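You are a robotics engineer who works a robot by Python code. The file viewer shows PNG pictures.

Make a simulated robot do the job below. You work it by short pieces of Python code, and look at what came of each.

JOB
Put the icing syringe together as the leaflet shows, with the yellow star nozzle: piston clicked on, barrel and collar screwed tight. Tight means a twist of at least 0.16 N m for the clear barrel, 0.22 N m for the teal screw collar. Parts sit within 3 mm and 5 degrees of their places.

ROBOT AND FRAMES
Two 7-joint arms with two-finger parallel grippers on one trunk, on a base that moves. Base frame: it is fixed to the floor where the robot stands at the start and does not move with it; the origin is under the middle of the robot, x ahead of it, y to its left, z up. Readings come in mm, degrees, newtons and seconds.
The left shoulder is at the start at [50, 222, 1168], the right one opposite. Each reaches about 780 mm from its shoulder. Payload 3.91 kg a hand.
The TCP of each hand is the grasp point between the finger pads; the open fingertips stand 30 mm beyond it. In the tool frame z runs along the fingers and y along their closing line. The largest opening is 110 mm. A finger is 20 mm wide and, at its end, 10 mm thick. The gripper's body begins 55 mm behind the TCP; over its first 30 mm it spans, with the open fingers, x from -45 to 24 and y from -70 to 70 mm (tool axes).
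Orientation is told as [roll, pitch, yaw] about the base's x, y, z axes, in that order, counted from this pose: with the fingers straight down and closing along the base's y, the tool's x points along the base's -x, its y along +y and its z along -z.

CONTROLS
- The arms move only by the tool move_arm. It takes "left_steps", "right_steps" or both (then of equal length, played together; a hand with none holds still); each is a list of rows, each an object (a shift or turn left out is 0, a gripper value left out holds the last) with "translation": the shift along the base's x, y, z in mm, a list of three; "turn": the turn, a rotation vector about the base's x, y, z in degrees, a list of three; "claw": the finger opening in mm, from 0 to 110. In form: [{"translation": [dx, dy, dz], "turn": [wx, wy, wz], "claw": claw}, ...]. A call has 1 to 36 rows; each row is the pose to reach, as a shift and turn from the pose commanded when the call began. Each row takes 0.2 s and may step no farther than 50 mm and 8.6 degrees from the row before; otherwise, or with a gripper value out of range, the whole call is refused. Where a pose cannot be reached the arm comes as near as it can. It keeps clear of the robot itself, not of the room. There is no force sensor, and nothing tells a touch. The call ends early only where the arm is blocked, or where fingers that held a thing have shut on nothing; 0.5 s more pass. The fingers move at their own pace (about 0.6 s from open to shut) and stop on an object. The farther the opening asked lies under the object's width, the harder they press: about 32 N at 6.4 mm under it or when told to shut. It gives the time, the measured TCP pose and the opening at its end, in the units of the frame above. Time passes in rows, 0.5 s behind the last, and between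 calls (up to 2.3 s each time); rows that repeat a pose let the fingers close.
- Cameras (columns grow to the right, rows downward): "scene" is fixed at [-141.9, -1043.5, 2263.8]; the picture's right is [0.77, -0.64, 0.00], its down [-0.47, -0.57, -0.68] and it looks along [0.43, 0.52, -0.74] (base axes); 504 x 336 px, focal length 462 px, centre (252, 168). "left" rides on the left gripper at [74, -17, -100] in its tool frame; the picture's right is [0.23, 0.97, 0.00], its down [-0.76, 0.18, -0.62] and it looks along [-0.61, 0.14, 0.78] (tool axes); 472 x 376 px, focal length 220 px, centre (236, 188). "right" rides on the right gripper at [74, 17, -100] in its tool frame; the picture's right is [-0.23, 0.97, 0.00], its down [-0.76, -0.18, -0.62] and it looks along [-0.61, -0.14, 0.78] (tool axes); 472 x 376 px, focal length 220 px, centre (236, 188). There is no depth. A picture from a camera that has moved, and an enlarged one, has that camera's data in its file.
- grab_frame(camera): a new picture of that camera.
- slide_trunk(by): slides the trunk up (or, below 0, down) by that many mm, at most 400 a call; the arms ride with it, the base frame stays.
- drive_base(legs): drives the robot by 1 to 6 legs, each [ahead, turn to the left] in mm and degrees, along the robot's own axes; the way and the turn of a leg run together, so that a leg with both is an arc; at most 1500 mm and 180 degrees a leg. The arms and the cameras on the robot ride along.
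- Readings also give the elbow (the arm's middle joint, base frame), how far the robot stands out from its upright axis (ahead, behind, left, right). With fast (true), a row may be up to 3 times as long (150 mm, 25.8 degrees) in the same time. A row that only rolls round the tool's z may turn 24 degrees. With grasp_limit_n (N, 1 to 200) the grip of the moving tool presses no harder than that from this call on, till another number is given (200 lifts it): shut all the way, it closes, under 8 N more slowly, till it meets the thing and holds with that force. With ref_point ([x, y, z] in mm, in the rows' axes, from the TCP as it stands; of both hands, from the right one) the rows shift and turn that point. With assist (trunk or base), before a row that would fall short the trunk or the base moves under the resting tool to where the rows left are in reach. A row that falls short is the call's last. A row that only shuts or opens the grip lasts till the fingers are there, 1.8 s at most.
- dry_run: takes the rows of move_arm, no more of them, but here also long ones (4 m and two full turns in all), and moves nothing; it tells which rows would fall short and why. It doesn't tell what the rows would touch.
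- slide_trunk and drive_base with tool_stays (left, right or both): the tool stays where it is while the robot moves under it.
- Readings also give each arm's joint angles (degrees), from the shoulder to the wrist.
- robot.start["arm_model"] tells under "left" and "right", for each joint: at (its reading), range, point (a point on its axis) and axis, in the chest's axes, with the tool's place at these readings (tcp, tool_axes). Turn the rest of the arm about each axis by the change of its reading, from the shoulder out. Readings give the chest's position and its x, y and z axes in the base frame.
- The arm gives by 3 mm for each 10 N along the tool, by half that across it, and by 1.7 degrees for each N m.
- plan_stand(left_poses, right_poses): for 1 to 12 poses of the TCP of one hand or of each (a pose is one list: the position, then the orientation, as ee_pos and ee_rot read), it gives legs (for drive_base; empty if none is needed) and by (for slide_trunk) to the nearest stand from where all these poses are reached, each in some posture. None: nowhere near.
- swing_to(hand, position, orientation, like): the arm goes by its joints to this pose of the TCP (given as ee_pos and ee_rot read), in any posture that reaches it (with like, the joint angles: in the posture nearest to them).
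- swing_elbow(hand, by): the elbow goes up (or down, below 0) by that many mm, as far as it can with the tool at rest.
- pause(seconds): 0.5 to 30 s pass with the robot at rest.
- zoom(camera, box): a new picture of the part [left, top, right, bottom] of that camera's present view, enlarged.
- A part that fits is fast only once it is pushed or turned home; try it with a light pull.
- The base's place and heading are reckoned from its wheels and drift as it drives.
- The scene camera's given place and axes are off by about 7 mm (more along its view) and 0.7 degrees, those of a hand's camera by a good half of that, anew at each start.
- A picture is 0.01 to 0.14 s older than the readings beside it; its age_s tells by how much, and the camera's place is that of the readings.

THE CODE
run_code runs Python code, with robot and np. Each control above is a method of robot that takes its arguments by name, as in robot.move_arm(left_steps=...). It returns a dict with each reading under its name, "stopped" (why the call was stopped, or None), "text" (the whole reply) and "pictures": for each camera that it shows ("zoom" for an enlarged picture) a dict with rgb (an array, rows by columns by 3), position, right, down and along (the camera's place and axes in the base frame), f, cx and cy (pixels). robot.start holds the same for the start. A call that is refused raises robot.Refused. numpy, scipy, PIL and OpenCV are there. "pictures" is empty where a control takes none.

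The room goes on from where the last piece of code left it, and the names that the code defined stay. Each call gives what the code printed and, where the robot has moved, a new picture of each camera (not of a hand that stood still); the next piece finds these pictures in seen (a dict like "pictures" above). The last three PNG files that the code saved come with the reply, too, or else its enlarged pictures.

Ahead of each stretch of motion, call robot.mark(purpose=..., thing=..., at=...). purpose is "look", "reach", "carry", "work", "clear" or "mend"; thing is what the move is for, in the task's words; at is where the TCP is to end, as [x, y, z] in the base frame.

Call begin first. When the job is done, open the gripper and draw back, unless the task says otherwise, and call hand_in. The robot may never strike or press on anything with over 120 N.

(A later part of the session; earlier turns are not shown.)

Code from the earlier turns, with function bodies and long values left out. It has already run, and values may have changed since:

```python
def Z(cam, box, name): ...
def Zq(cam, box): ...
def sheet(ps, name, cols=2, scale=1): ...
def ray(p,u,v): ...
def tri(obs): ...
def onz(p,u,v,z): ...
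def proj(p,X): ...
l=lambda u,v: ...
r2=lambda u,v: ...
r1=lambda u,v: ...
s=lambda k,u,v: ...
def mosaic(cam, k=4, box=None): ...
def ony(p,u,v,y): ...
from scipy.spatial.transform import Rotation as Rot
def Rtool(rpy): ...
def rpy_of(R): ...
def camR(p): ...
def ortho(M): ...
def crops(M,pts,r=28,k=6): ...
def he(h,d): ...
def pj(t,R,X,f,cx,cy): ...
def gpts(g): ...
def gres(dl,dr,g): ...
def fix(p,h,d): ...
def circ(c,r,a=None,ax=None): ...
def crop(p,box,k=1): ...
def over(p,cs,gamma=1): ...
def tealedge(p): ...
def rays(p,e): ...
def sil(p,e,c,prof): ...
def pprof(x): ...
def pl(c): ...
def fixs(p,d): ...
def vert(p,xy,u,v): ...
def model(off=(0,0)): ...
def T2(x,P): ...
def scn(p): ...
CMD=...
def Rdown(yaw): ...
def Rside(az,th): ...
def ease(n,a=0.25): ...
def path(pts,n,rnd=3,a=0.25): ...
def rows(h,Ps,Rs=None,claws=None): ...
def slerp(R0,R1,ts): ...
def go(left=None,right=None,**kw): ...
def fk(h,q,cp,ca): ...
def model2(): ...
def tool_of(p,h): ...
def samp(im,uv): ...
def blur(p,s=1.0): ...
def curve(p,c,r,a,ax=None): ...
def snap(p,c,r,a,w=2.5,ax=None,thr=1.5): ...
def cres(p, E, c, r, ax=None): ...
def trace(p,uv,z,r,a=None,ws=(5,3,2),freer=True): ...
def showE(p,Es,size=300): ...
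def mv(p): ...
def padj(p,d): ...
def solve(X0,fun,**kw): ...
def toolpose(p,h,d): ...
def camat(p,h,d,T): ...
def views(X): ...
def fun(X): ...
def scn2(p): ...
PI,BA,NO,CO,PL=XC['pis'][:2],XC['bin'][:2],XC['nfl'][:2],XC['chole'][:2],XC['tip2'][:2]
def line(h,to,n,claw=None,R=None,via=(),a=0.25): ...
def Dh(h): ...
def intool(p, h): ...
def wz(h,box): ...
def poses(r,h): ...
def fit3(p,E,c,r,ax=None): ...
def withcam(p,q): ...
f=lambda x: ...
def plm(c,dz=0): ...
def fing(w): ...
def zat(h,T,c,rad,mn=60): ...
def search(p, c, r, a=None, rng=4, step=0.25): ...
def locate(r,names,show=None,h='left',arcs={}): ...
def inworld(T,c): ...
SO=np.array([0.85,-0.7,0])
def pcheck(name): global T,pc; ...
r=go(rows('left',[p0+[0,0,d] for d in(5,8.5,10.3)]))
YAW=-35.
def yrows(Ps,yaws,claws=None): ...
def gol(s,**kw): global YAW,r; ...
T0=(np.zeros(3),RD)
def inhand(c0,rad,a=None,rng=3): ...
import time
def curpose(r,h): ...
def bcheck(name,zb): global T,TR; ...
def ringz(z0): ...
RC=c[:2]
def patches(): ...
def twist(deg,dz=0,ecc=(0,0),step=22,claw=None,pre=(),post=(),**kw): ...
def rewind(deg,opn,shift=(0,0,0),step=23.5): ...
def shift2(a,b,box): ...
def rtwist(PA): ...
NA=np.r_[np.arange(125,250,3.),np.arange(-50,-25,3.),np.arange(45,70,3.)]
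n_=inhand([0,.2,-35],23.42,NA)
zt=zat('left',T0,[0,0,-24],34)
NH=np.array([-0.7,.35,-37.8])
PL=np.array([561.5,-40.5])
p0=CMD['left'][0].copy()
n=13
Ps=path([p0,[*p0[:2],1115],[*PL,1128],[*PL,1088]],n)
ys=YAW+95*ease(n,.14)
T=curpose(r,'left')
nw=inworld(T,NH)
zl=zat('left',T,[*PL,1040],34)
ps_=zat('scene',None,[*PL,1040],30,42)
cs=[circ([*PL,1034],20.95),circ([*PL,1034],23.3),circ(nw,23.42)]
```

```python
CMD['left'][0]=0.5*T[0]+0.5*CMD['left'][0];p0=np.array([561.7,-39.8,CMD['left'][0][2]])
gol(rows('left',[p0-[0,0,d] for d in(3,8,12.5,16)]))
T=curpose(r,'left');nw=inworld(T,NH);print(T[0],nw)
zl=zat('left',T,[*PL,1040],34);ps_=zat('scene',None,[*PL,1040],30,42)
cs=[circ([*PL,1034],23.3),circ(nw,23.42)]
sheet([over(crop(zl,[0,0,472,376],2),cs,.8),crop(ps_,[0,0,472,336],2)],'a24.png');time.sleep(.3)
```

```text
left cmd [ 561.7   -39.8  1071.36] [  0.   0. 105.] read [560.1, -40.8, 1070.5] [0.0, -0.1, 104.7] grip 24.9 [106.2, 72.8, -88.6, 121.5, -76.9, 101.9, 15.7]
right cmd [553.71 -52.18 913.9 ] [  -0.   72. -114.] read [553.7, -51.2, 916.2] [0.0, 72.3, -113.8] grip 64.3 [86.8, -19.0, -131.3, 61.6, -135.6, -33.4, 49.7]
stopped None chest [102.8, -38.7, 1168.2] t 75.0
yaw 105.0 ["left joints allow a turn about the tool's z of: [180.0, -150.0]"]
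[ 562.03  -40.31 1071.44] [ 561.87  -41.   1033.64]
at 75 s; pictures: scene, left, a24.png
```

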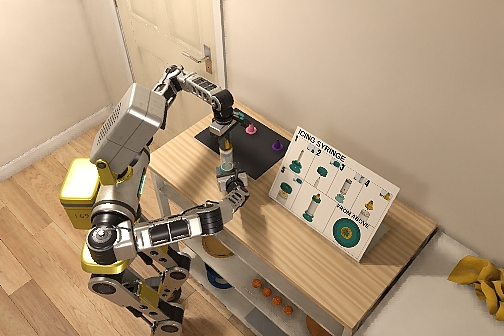

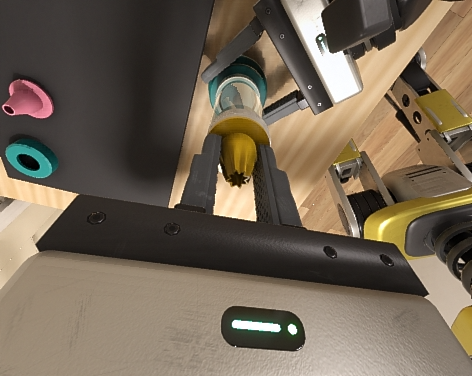

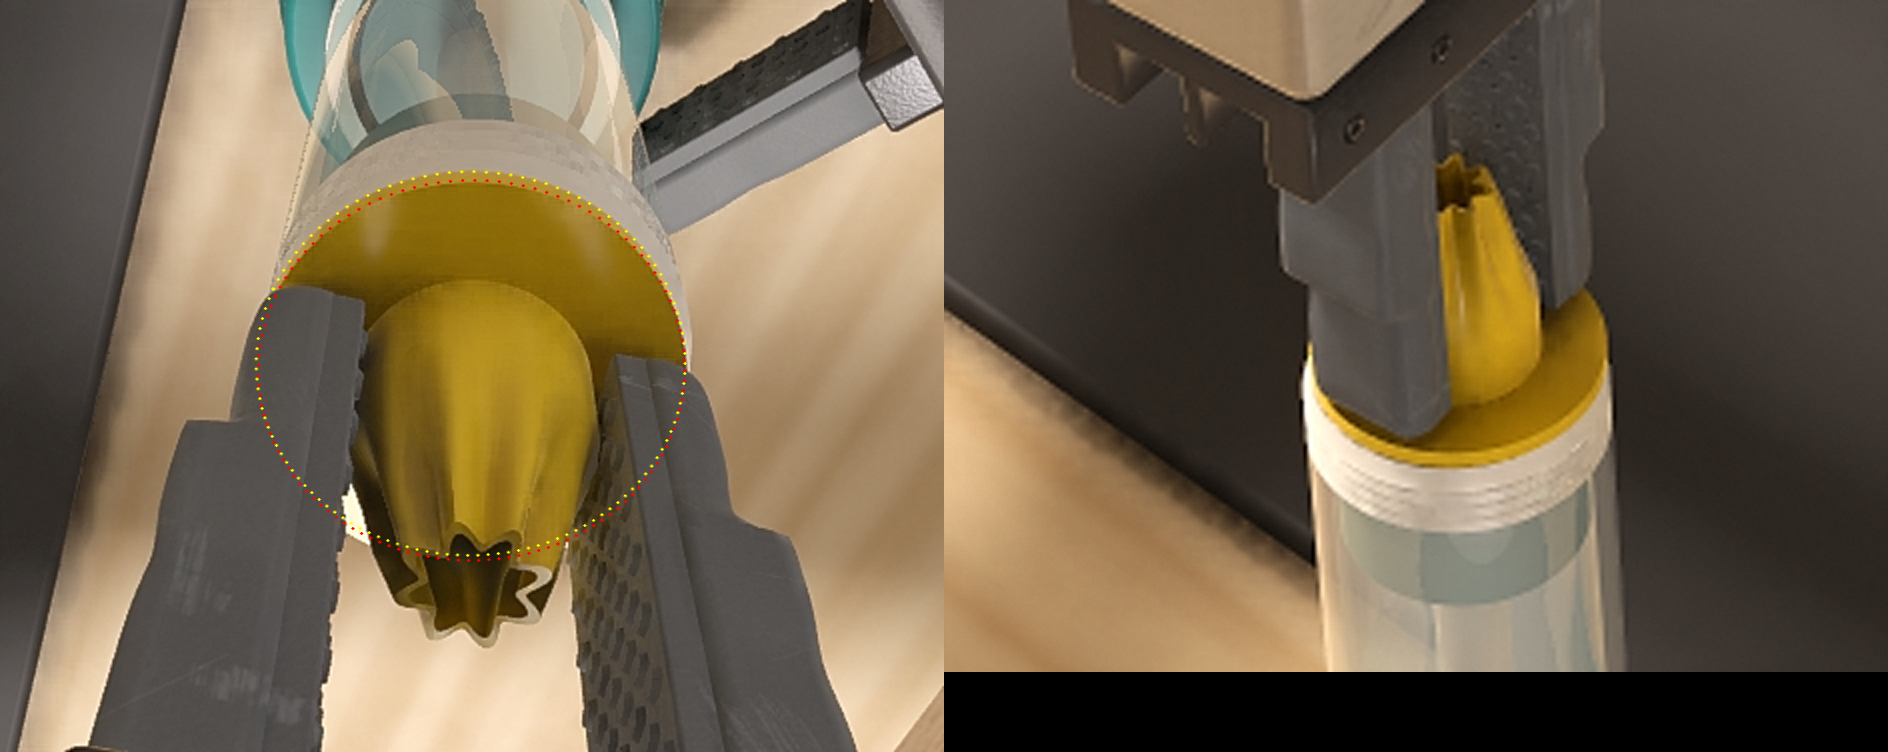

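```python
p0=CMD['left'][0].copy();n=14
Ps=path([p0,p0+[0,0,85],[*CO,1130],[*CO,950]],n,a=.3)
print([(round(np.hypot(*(p[:2]-PL))),round(p[2]-31)) for p in Ps])
S=rows('left',[p0],None,56)+rows('left',Ps,None,80)
print(robot.dry_run(left_steps=S+rows('left',[np.array([*CO,919.])]))['text'])
robot.mark(purpose='reach',thing='teal screw collar',at=[*map(float,CO),920.])
gol(S)
T,ims=locate(r,['chole']);pn=zat('left',T,[*CO,895],38);ps_=zat('scene',None,[*PL,1040],30,42)
c,rad,E=search(ps_,[*PL,1037],23.42);print('nozzle flange',c-SO,rad,'top',onz(ps_,*proj(ps_,c+[0,0,35.5]),1072.5))
sheet([over(crop(pn,[0,0,472,376],2),[circ([*CO,903.8],14.6),circ([*CO,902],29.5),circ([*CO,884],29.5)]),over(crop(ps_,[0,0,472,336],2),[circ(c+[0,0,35.5],7)])],'a25.png');time.sleep(.3)
```

```text
[(1, 1053), (1, 1077), (19, 1104), (63, 1114), (110, 1115), (156, 1113), (202, 1107), (248, 1096), (289, 1074), (313, 1035), (320, 990), (320, 955), (320, 932), (320, 919)]
every row is in reach
left cmd [787.7  185.26 950.  ] [  0.   0. 105.] read [787.3, 188.4, 948.6] [0.0, -0.2, 104.9] grip 79.6 [106.8, 83.3, -115.7, 67.1, -84.8, 82.6, -51.4]
right cmd [553.71 -52.18 913.9 ] [  -0.   72. -114.] read [553.6, -51.2, 916.2] [0.0, 72.3, -113.8] grip 64.3 [87.0, -18.9, -131.2, 61.8, -135.5, -33.3, 49.7]
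stopped None chest [102.5, -38.7, 1166.4] t 78.6
yaw 105.0 ["left joints allow a turn about the tool's z of: [120.0, -220.0]"]
  chole [1.08 0.32 0.  ] 0.33 90
read [789.1  188.34 949.11] seen [787.41 189.15 946.63] [ -0.01  -0.18 104.83] cmd [787.7  185.26 950.  ] cost 6.3
nozzle flange [ 561.5   -41.05 1037.  ] 23.265600512062022 top [ 562.35  -41.75 1072.5 ]
at 79 s; pictures: scene, left, a25.png
```

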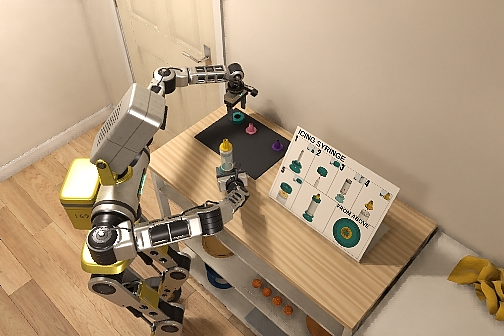

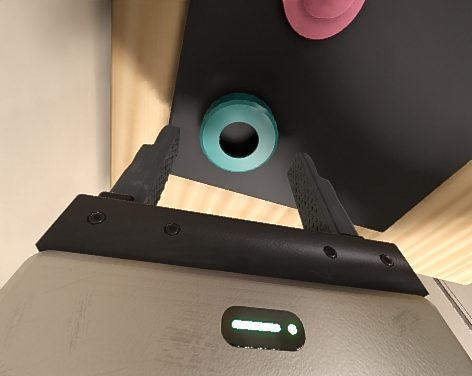

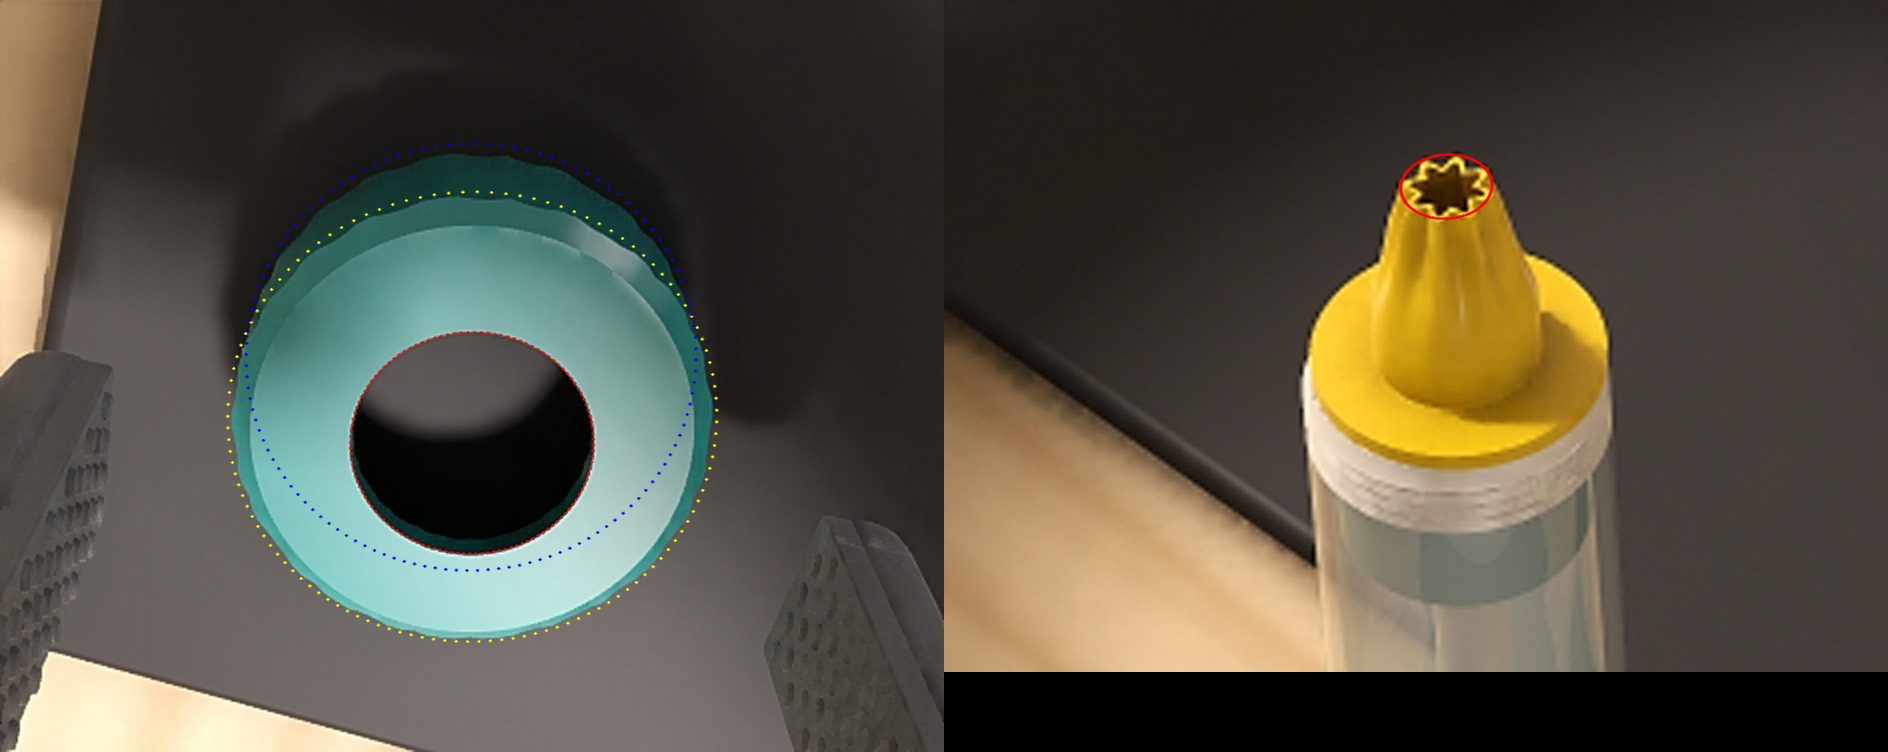

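```python
Tc=curpose(r,'left');CMD['left'][0]=0.7*Tc[0]+0.3*CMD['left'][0]
s_=line('left',[788.8,185.6,919.3],4)
gol(s_+[dict(s_[-1],claw=0)],grasp_limit_n=14)
T=curpose(r,'left');print(T[0]);n_=inhand([0,.2,-15.5],14.95);CH=n_[1];print(inworld(T,CH))
zt=zat('left',T0,[0,0,-22],36);c,rad,E=search(zt,CH,27.3,rng=1);print(c,rad)
sheet([over(crop(zt,[0,0,472,376],2),[circ(CH,14.95),circ(CH,rad),circ(CH-[0,0,19],29.8)])],'a26.png',1);time.sleep(.3)
```

```text
left cmd [788.8 185.6 919.3] [  0.   0. 105.] read [786.1, 185.1, 918.5] [-0.2, -0.1, 105.1] grip 58.2 [102.3, 82.3, -116.9, 66.7, -82.8, 77.2, -50.8]
right cmd [553.71 -52.18 913.9 ] [  -0.   72. -114.] read [553.6, -51.1, 916.2] [0.1, 72.3, -113.7] grip 64.3 [87.0, -18.9, -131.2, 61.8, -135.6, -33.3, 49.7]
stopped None chest [102.4, -38.7, 1166.4] t 81.2
yaw 105.0 ["left joints allow a turn about the tool's z of: [120.0, -220.0]"]
[788.05 185.3  919.89]
in hand [  0.02   0.24 -15.5 ] 14.92 3d [  0.17   0.27 -15.72] 89
[787.78 185.44 904.16]
[  0.32   0.33 -15.72] 27.10831083299421
at 81 s; pictures: scene, left, a26.png
```

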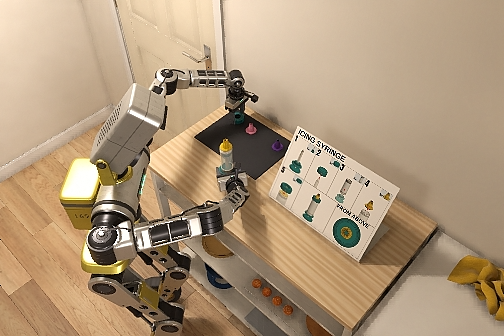

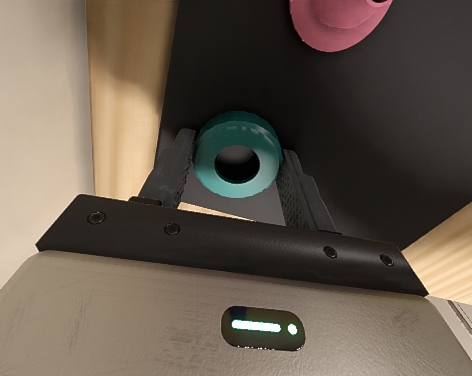

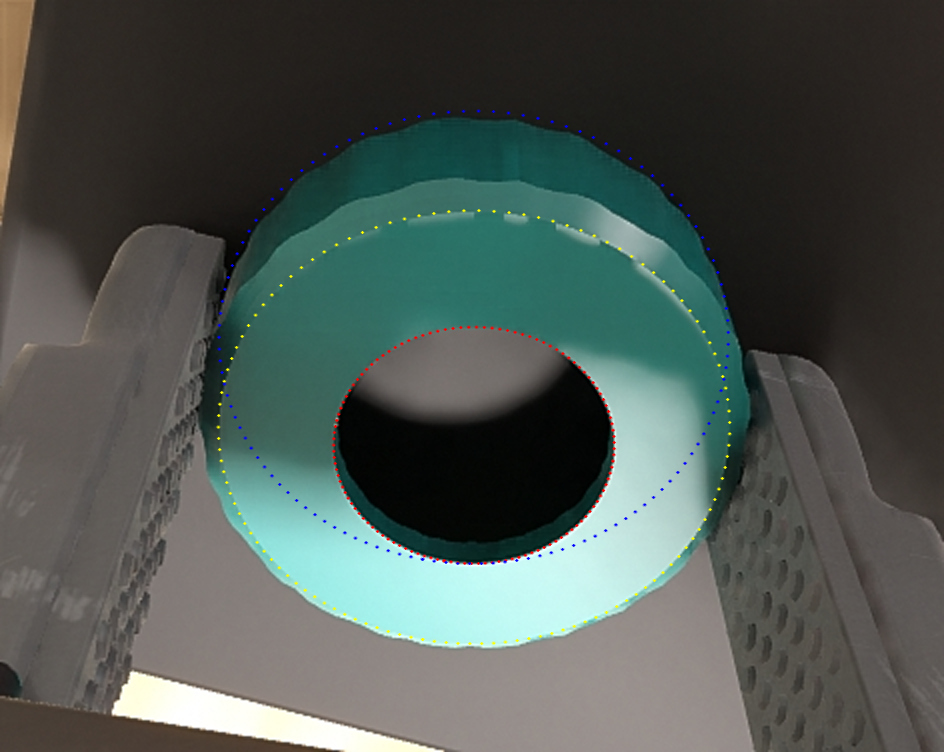

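```python
CMD['left'][0]=np.array([788.2,185.3,919.7]);p0=CMD['left'][0].copy();n=19
Ps=path([p0,p0+[0,0,45],[670,70,1150],[*PL,1165],[*PL,1092]],n,a=.2);ys=YAW+145*ease(n,.12);print(np.diff(ys).max())
cx=[round(p[0]+80*np.cos(np.radians(y+193))+25) for p,y in zip(Ps,ys)];print(cx);assert max(cx)<875
print([(round(np.hypot(*(p[:2]-PL))),round(p[2]-34.5)) for p in Ps])
robot.mark(purpose='carry',thing='teal screw collar',at=[*map(float,PL),1065.])
gol(yrows(Ps,ys))
def cview(name):
    global T,cw,zl,ps_,CH
    T=curpose(r,'left');n_=inhand(CH,27.1,rng=1.5);cw=inworld(T,CH);print(T[0],rpy_of(T[1]),'collar',cw)
    zl=zat('left',T,[*PL,1045],40);ps_=zat('scene',None,[*PL,1045],34,42)
    cs=[circ([*PL,1072.5],7),circ([*PL,1021],24.5),circ(cw,14.95),circ(cw,27.1)]
    sheet([over(crop(zl,[0,0,472,376],2),cs,.8),over(crop(ps_,[0,0,472,336],2),[c+SO for c in cs])],name);time.sleep(.3)
cview('a27.png')
```

```text
8.355236554791759
[855, 861, 864, 859, 852, 842, 831, 818, 801, 783, 761, 736, 709, 680, 650, 623, 610, 601, 596]
[(320, 894), (319, 910), (310, 932), (293, 957), (274, 980), (255, 1003), (235, 1026), (214, 1047), (192, 1067), (169, 1086), (143, 1102), (116, 1114), (87, 1122), (57, 1124), (28, 1122), (4, 1106), (0, 1082), (0, 1066), (0, 1058)]
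left cmd [ 561.5  -40.5 1092. ] [   0.    0. -110.] read [558.4, -43.4, 1089.7] [0.0, -0.1, -110.1] grip 58.2 [125.3, 71.0, -106.8, 120.3, -71.8, 98.8, 159.7]
right cmd [553.71 -52.18 913.9 ] [  -0.   72. -114.] read [553.7, -51.1, 916.2] [0.1, 72.3, -113.7] grip 64.3 [86.7, -19.0, -131.4, 61.5, -135.6, -33.5, 49.7]
stopped None chest [101.5, -39.1, 1167.7] t 85.4
yaw 250.0 ["left joints allow a turn about the tool's z of: [330.0, -10.0]"]
in hand [  0.14   0.27 -15.72] 27.04 3d [  0.32   0.32 -16.01] 85
[ 560.78  -41.89 1090.44] [  -0.05   -0.06 -110.06] collar [ 560.96  -42.15 1074.72]
at 85 s; pictures: scene, left, a27.png
```

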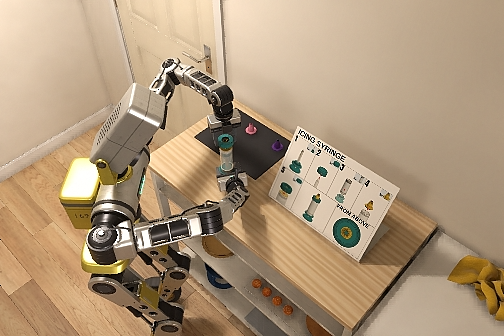

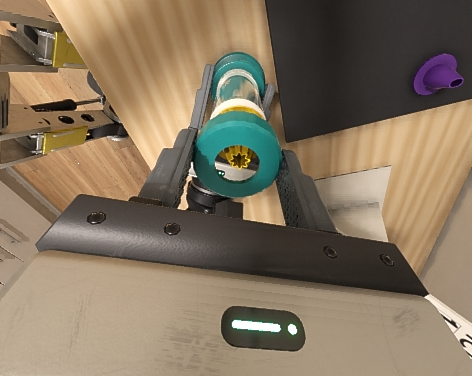

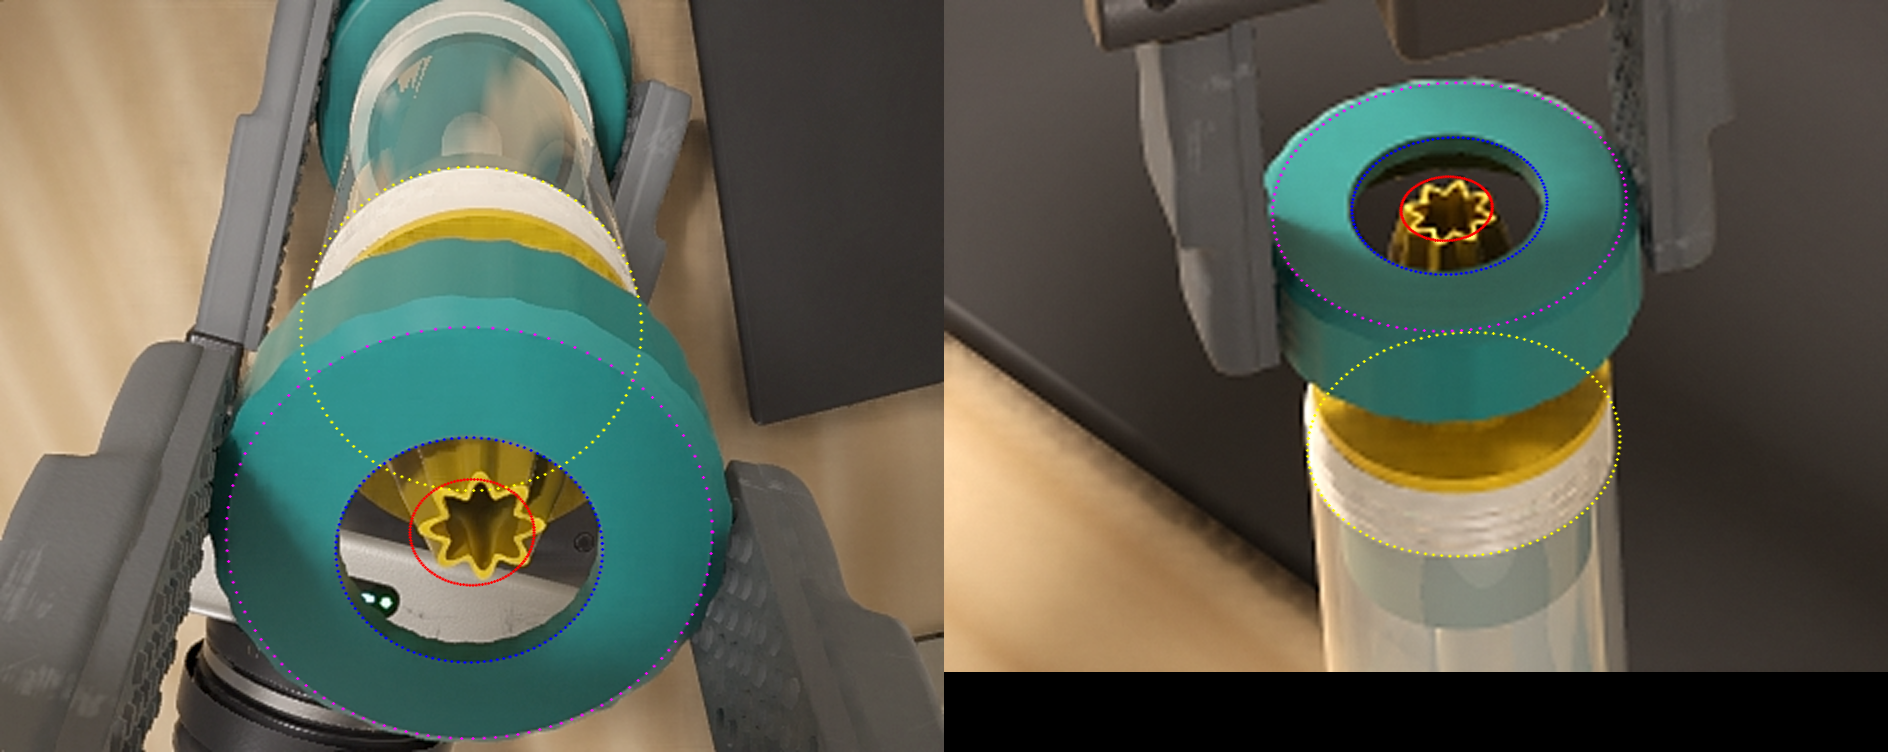

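```python
CMD['left'][0]=0.5*T[0]+0.5*CMD['left'][0];z0=CMD['left'][0][2]
gol(rows('left',[np.array([561.5,-40.3,z]) for z in(1088,1082,1075,1070,1066)]))
cview('a28.png')
```

```text
left cmd [ 561.5  -40.3 1066. ] [   0.    0. -110.] read [560.5, -38.9, 1066.6] [-0.2, 0.0, -110.2] grip 58.3 [125.6, 71.9, -111.6, 121.7, -74.3, 95.1, 159.0]
right cmd [553.71 -52.18 913.9 ] [  -0.   72. -114.] read [553.8, -51.2, 916.2] [0.6, 72.2, -113.5] grip 64.3 [86.9, -19.0, -131.3, 61.6, -135.6, -33.3, 49.7]
stopped None chest [102.2, -39.3, 1167.6] t 86.8
yaw 250.0 ["left joints allow a turn about the tool's z of: [330.0, -10.0]"]
in hand [  0.05   0.25 -15.72] 27.02 3d [  0.28   0.3  -16.09] 80
[ 561.94  -40.13 1066.79] [  -0.18   -0.04 -110.23] collar [ 562.08  -40.37 1051.06]
at 87 s; pictures: scene, left, a28.png
```

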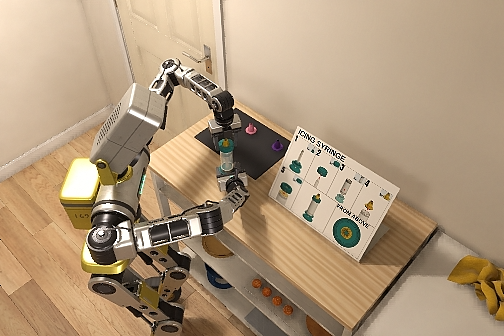

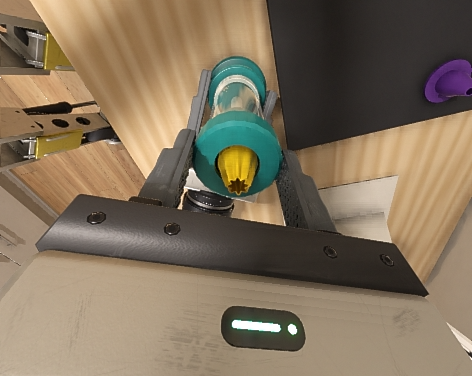

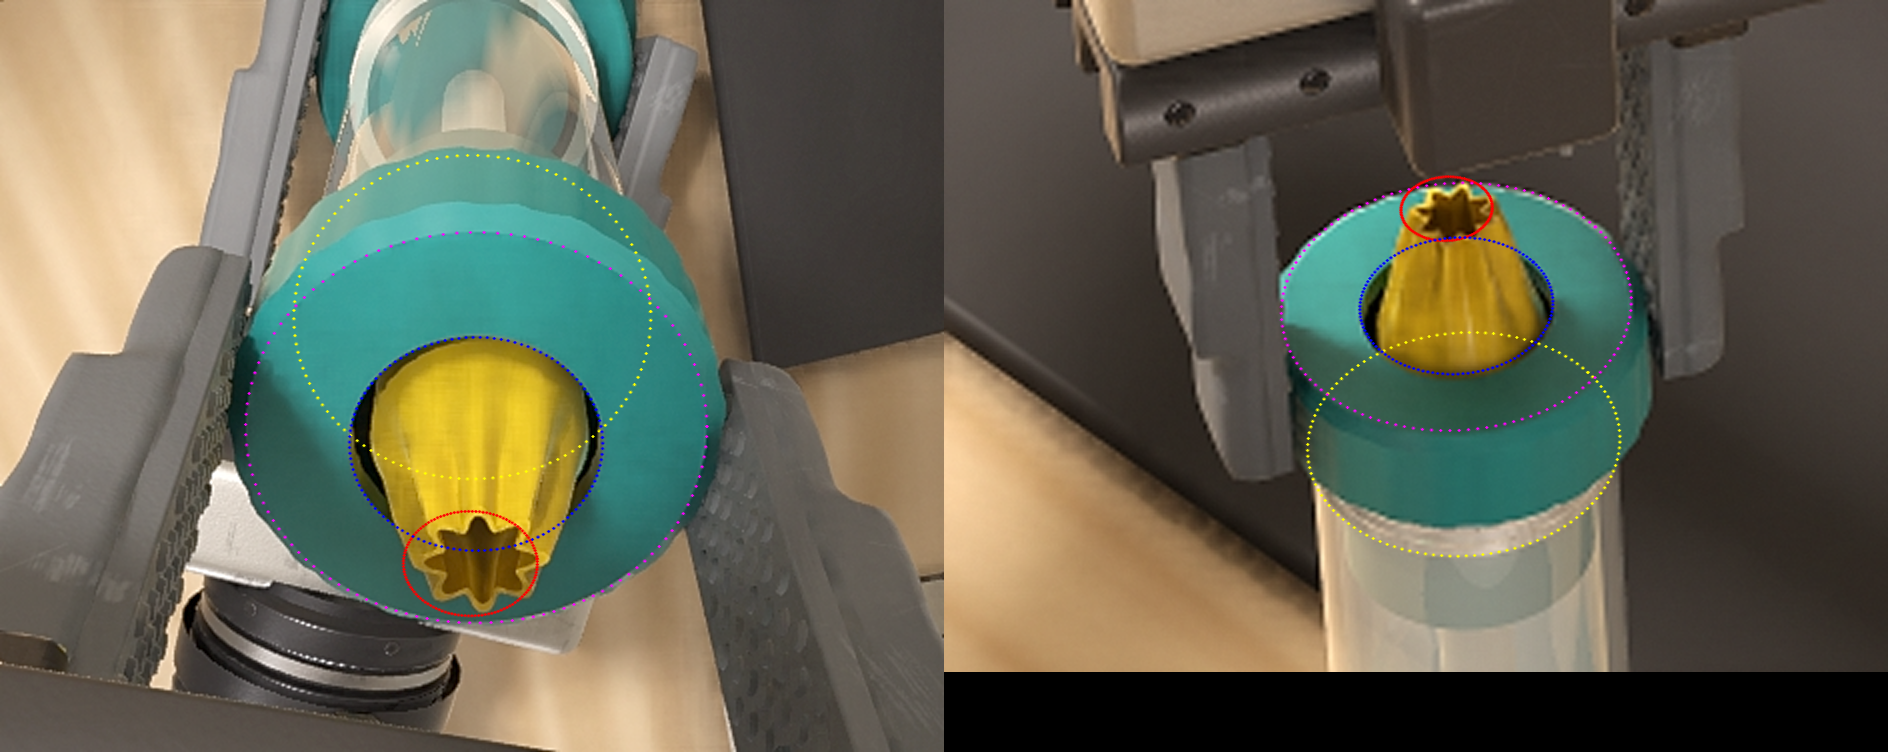

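```python
def collz(z0):
    p=zat('scene',None,[*PL,1045],34,42);a=np.arange(140,335,3.)
    c,rad,E=search(p,[*(PL+SO[:2]),z0],14.95,a,rng=4);u=proj(p,c);z=vert(p,PL+SO[:2],*u)
    print('collar top by scene',z-SO,round(rad,2),len(E));return z[2],p,E
robot.mark(purpose='work',thing='teal screw collar',at=[*map(float,PL),1056.])
p0=CMD['left'][0]+[-.3,0,0]
gol(rows('left',[p0-[0,0,d] for d in(2.5,4.5)]))
T=curpose(r,'left');print(T[0]);cz,p,E=collz(1049);PA5=patches();im0=showE(p,[E],400)
gol(twist(-324,-1.5,(0,0),step=23.5))
T=curpose(r,'left');print(T[0],rpy_of(T[1]));cz,p,E=collz(cz-2);n_=inhand(CH,27.1,rng=1.5);rtwist(PA5)
sheet([im0,showE(p,[E],400),p,n_[2]],'a29.png',4);time.sleep(.3)
```

```text
left cmd [ 561.2  -40.3 1061.5] [   0.    0. -110.] read [559.6, -40.2, 1063.9] [-0.1, 0.0, -110.2] grip 58.3 [125.3, 72.0, -111.6, 122.0, -74.6, 94.9, 159.2]
right cmd [553.71 -52.18 913.9 ] [  -0.   72. -114.] read [553.8, -51.1, 916.1] [0.9, 72.3, -113.0] grip 64.3 [86.8, -19.0, -131.3, 61.5, -135.6, -33.3, 49.6]
stopped None chest [102.0, -39.3, 1167.7] t 87.4
yaw 250.0 ["left joints allow a turn about the tool's z of: [330.0, -10.0]"]
[ 561.05  -40.39 1065.05]
collar top by scene [ 561.4   -40.43 1048.93] 14.72 63
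left cmd [ 561.2  -40.3 1060. ] [  0.   0. -74.] read [560.0, -42.0, 1062.2] [-0.1, 0.0, -73.8] grip 58.0 [113.2, 73.0, -98.3, 121.9, -76.7, 98.1, -163.6]
right cmd [553.71 -52.18 913.9 ] [  -0.   72. -114.] read [553.9, -51.2, 916.2] [0.3, 72.4, -113.7] grip 64.3 [86.7, -18.9, -131.3, 61.5, -135.6, -33.4, 49.6]
stopped None chest [102.0, -39.2, 1167.7] t 90.8
yaw -74.0 ["left joints allow a turn about the tool's z of: [0.0, -330.0]"]
[ 562.33  -41.64 1062.76] [ -0.14  -0.02 -73.79]
collar top by scene [ 562.03  -40.85 1045.82] 14.44 54
in hand [ -0.02   0.29 -15.72] 26.98 3d [  0.34   0.38 -16.29] 81
right hand twist (deg, radial, match) [(-0.218, -4.85, 0.99), (-0.044, -1.07, 0.97)]
at 91 s; pictures: scene, left
```

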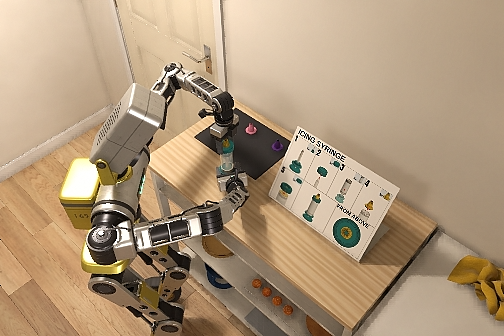

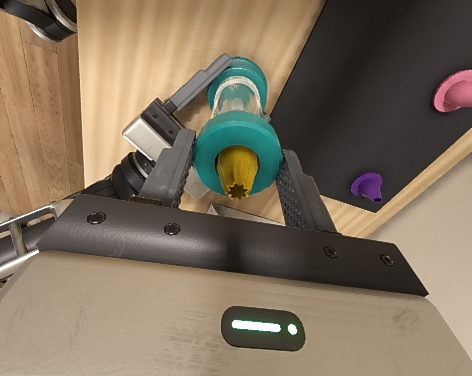

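```python
def cstate(ch0):
    global T,CH
    T=curpose(r,'left');n_=inhand(ch0,27.05,rng=2.5);CH=n_[1];print('hand',T[0],rpy_of(T[1]),'collar top',inworld(T,CH))
    return zat('left',T0,[0,0,-10],32),zat('scene',None,[*PL,1045],34,42)
C1=cstate(CH)
gol(rewind(326,70,(0.3,0,0)))
C2a=cstate([0,.3,-13.5]);PA5=patches()
assert np.hypot(*CH[:2])<2.5 and r['left_grip_width']>55
gol(twist(-326,-3.0,(0,0),step=23.5))
C2=cstate(CH);rtwist(PA5);cz,p,E=collz(1043.5)
sheet([C1[0],C2a[0],C2[0],C1[1],C2a[1],C2[1]],'a30.png',3,1.2);time.sleep(.5)
```

```text
in hand [ -0.04   0.28 -15.72] 26.97 3d [  0.18   0.33 -16.07] 83
hand [ 562.33  -41.64 1062.76] [ -0.14  -0.02 -73.79] collar top [ 562.66  -41.74 1046.69]
left cmd [ 561.5  -40.3 1060. ] [   0.    0. -108.] read [559.8, -40.5, 1060.1] [-0.2, 0.2, -107.9] grip 57.9 [124.0, 72.1, -111.1, 122.0, -75.3, 94.7, 161.4]
right cmd [553.71 -52.18 913.9 ] [  -0.   72. -114.] read [553.9, -51.2, 916.3] [0.0, 72.3, -113.9] grip 64.3 [86.8, -19.0, -131.4, 61.4, -135.6, -33.4, 49.8]
stopped None chest [102.4, -38.7, 1168.5] t 95.6
yaw 252.0 ["left joints allow a turn about the tool's z of: [330.0, -10.0]"]
in hand [  0.06   0.22 -13.5 ] 26.94 3d [  0.36   0.29 -13.97] 83
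hand [ 562.08  -40.44 1060.72] [  -0.21    0.2  -107.92] collar top [ 562.22  -40.81 1046.75]
left cmd [ 561.5  -40.3 1057. ] [  0.   0. -74.] read [560.5, -40.5, 1058.1] [0.0, -0.4, -73.9] grip 57.9 [112.4, 73.5, -98.1, 122.5, -77.4, 97.6, -163.7]
right cmd [553.71 -52.18 913.9 ] [  -0.   72. -114.] read [554.0, -51.1, 916.2] [0.4, 72.3, -113.6] grip 64.3 [86.9, -19.0, -131.2, 61.6, -135.5, -33.3, 49.7]
stopped None chest [103.4, -39.5, 1167.4] t 98.7
yaw -74.0 ["left joints allow a turn about the tool's z of: [0.0, -330.0]"]
in hand [  0.36   0.31 -13.97] 26.96 3d [  0.6    0.37 -14.36] 81
hand [ 561.98  -40.49 1058.68] [ -0.05  -0.33 -73.89] collar top [ 562.51  -41.05 1044.33]
right hand twist (deg, radial, match) [(-0.085, 0.6, 0.99), (-0.091, -0.01, 0.99)]
collar top by scene [ 563.87  -42.1  1044.83] 14.42 30
at 99 s; pictures: scene, left, a30.png
```

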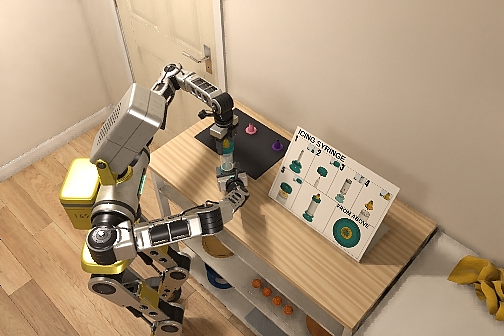

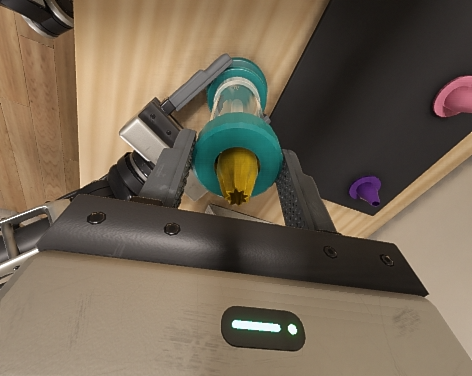

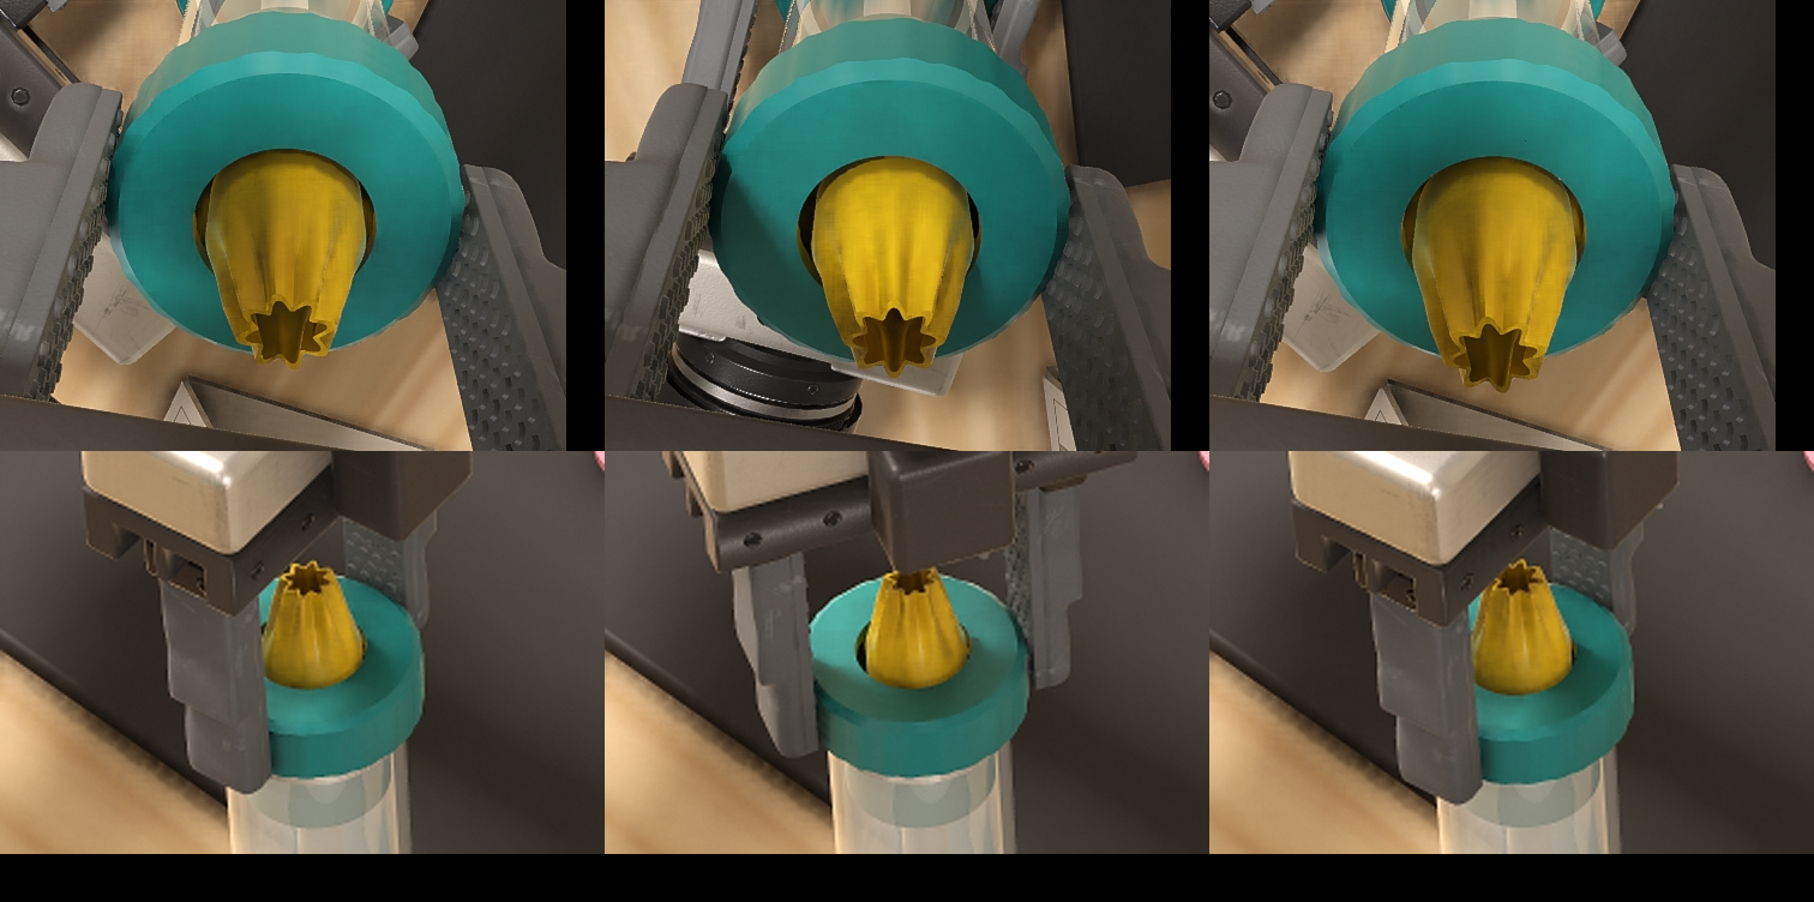

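```python
gol(rewind(326,70))
C3a=cstate([0,.3,-13.3]);PA5=patches()
assert np.hypot(*CH[:2])<2.5 and r['left_grip_width']>55
gol(twist(-326,-2.2,(0,0),step=23.5))
C3=cstate(CH);rtwist(PA5)
sheet([C2[0],C3a[0],C3[0],C2[1],C3a[1],C3[1]],'a31.png',3,1.2);time.sleep(.5)
```

```text
left cmd [ 561.5  -40.3 1057. ] [   0.    0. -108.] read [559.4, -41.0, 1057.4] [0.0, 0.0, -108.0] grip 58.5 [123.1, 72.3, -110.3, 122.2, -75.7, 94.6, 161.5]
right cmd [553.71 -52.18 913.9 ] [  -0.   72. -114.] read [554.0, -51.1, 916.3] [0.1, 72.3, -113.9] grip 64.3 [87.0, -19.0, -131.3, 61.7, -135.5, -33.3, 49.8]
stopped None chest [103.4, -39.6, 1167.1] t 103.3
yaw 252.0 ["left joints allow a turn about the tool's z of: [330.0, -10.0]"]
in hand [ -0.66   0.21 -13.3 ] 26.92 3d [ -0.29   0.3  -13.88] 79
hand [ 561.97  -41.21 1058.42] [  -0.01    0.06 -108.03] collar top [ 562.35  -41.02 1044.54]
left cmd [ 561.5  -40.3 1054.8] [  0.   0. -74.] read [561.9, -39.4, 1055.0] [-0.4, -0.2, -74.0] grip 58.4 [111.9, 73.7, -98.1, 122.5, -77.6, 97.4, -164.0]
right cmd [553.71 -52.18 913.9 ] [  -0.   72. -114.] read [554.7, -51.4, 915.4] [0.2, 72.0, -113.8] grip 64.3 [87.1, -19.0, -131.2, 61.8, -135.5, -33.0, 49.8]
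stopped None chest [103.7, -39.6, 1167.2] t 106.6
yaw -74.0 ["left joints allow a turn about the tool's z of: [0.0, -330.0]"]
in hand [ -0.33   0.31 -13.88] 27.01 3d [ -0.2    0.34 -14.07] 77
hand [ 563.14  -39.77 1055.73] [ -0.32  -0.18 -74.01] collar top [ 563.35  -39.55 1041.66]
right hand twist (deg, radial, match) [(-0.081, 0.56, 0.99), (-0.074, 0.56, 0.98)]
at 107 s; pictures: scene, a31.png
```

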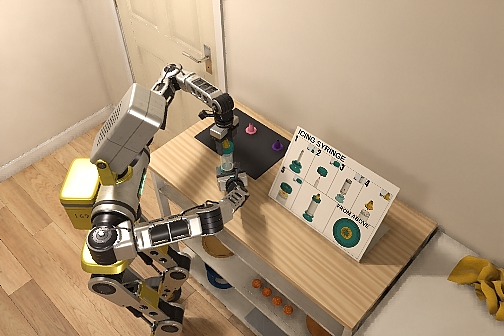

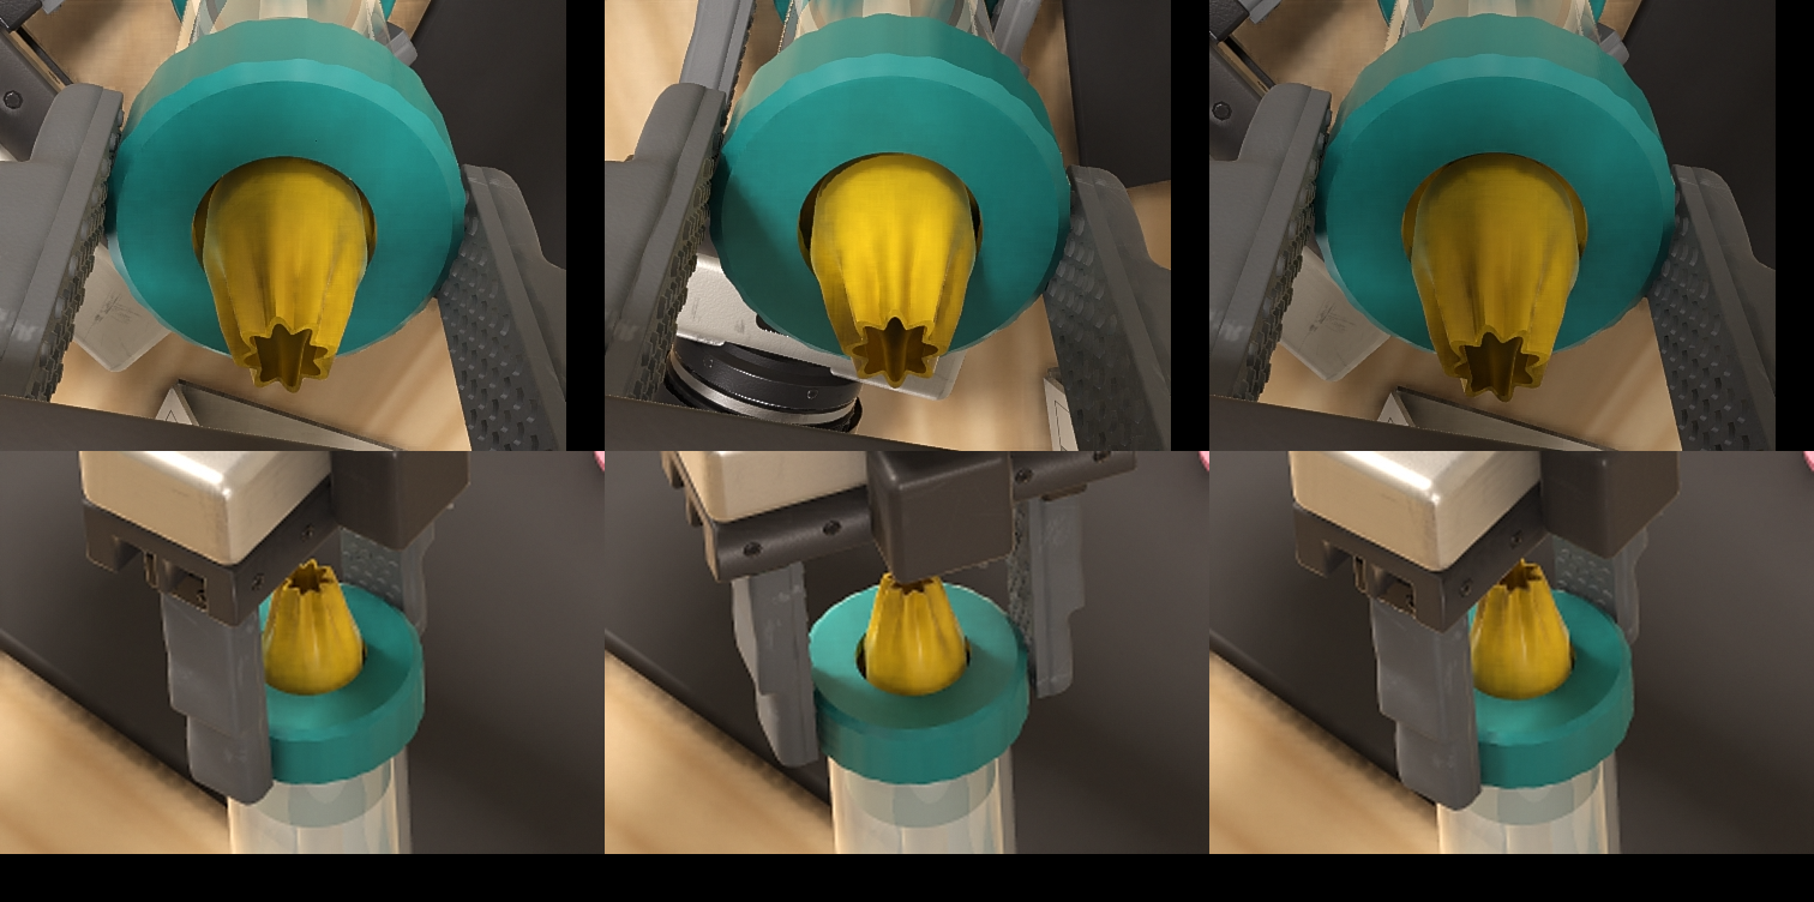

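```python
def rtw(PA):
    PB=patches();out=[]
    for k,(box,uv,z) in enumerate([((45,150,150,260),(84,198),876),((45,30,340,185),(190,100),890)]):
        d,q=shift2(PA[k],PB[k],box);a=onz(PA[k],*uv,z)[:2]-RC;b=onz(PB[k],*(np.array(uv)+d),z)[:2]-RC
        out.append(float(-np.degrees(np.arctan2(b[1],b[0])-np.arctan2(a[1],a[0]))))
    print('twist',np.round(out,3));return np.mean(out)
gol(rewind(210,70))
C4a=cstate([0,.3,-13.6]);PA6=patches();ims=[C4a[0]]
assert np.hypot(*CH[:2])<2.5 and r['left_grip_width']>55
for deg in(110,30,30,30):
    gol(twist(-deg,-deg/200,(0,0),step=22 if deg>50 else 15))
    C4=cstate(CH);tw=rtw(PA6);ims.append(C4[0])
    if tw<-0.55:break
rz,p=ringz(929)
sheet(ims+[C4[1]],'a32.png',3,1.2);time.sleep(.5)
```

```text
left cmd [ 561.5  -40.3 1054.8] [  0.   0. 136.] read [559.0, -41.0, 1056.3] [0.0, 0.1, 136.2] grip 58.5 [118.0, 72.9, -104.9, 122.6, -76.9, 95.6, 46.2]
right cmd [553.71 -52.18 913.9 ] [  -0.   72. -114.] read [554.5, -51.6, 915.1] [0.7, 72.2, -113.2] grip 64.3 [86.7, -19.0, -131.3, 61.5, -135.6, -33.4, 49.5]
stopped None chest [103.2, -38.6, 1168.5] t 110.3
yaw 136.0 ["left joints allow a turn about the tool's z of: [210.0, -120.0]"]
in hand [ -0.42   0.08 -13.6 ] 26.84 3d [  0.24   0.26 -14.83] 51
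hand [ 561.48  -40.87 1056.75] [ -0.01   0.13 136.16] collar top [ 561.15  -40.91 1041.92]
left cmd [ 561.5   -40.3  1054.25] [ 0.  0. 26.] read [559.3, -42.9, 1055.2] [0.0, 0.0, 26.7] grip 58.5 [116.1, 73.0, -102.8, 122.5, -77.0, 96.3, -63.3]
right cmd [553.71 -52.18 913.9 ] [  -0.   72. -114.] read [554.8, -51.5, 915.3] [0.2, 72.3, -114.1] grip 64.3 [86.9, -18.8, -131.0, 62.0, -135.3, -32.8, 49.5]
stopped None chest [102.8, -39.5, 1166.5] t 111.8
yaw 26.0 ["left joints allow a turn about the tool's z of: [100.0, -230.0]"]
in hand [  0.21   0.29 -14.83] 26.98 3d [  0.41   0.34 -15.15] 74
hand [ 561.65  -41.59 1056.3 ] [ 0.02  0.02 26.61] collar top [ 561.86  -41.1  1041.15]
twist [-0.42 -0.41]
left cmd [ 561.5  -40.3 1054.1] [ 0.  0. -4.] read [559.1, -42.8, 1054.9] [-0.1, -0.1, -3.5] grip 58.4 [116.8, 73.1, -103.7, 122.7, -77.2, 95.9, -93.3]
right cmd [553.71 -52.18 913.9 ] [  -0.   72. -114.] read [554.7, -51.6, 915.1] [0.6, 72.3, -113.9] grip 64.3 [86.7, -18.6, -130.8, 62.2, -135.3, -32.3, 49.0]
stopped None chest [102.7, -39.0, 1166.2] t 112.8
yaw -4.0 ["left joints allow a turn about the tool's z of: [70.0, -260.0]"]
in hand [  0.02   0.4  -15.15] 27.09 3d [ -0.09   0.38 -14.99] 78
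hand [ 561.6   -41.74 1055.91] [-0.08 -0.15 -3.47] collar top [ 561.57  -41.38 1040.92]
twist [-0.65 -0.7 ]
ring z 927.89 free [559.95 -38.4  928.33]
at 113 s; pictures: scene, left, a32.png
```

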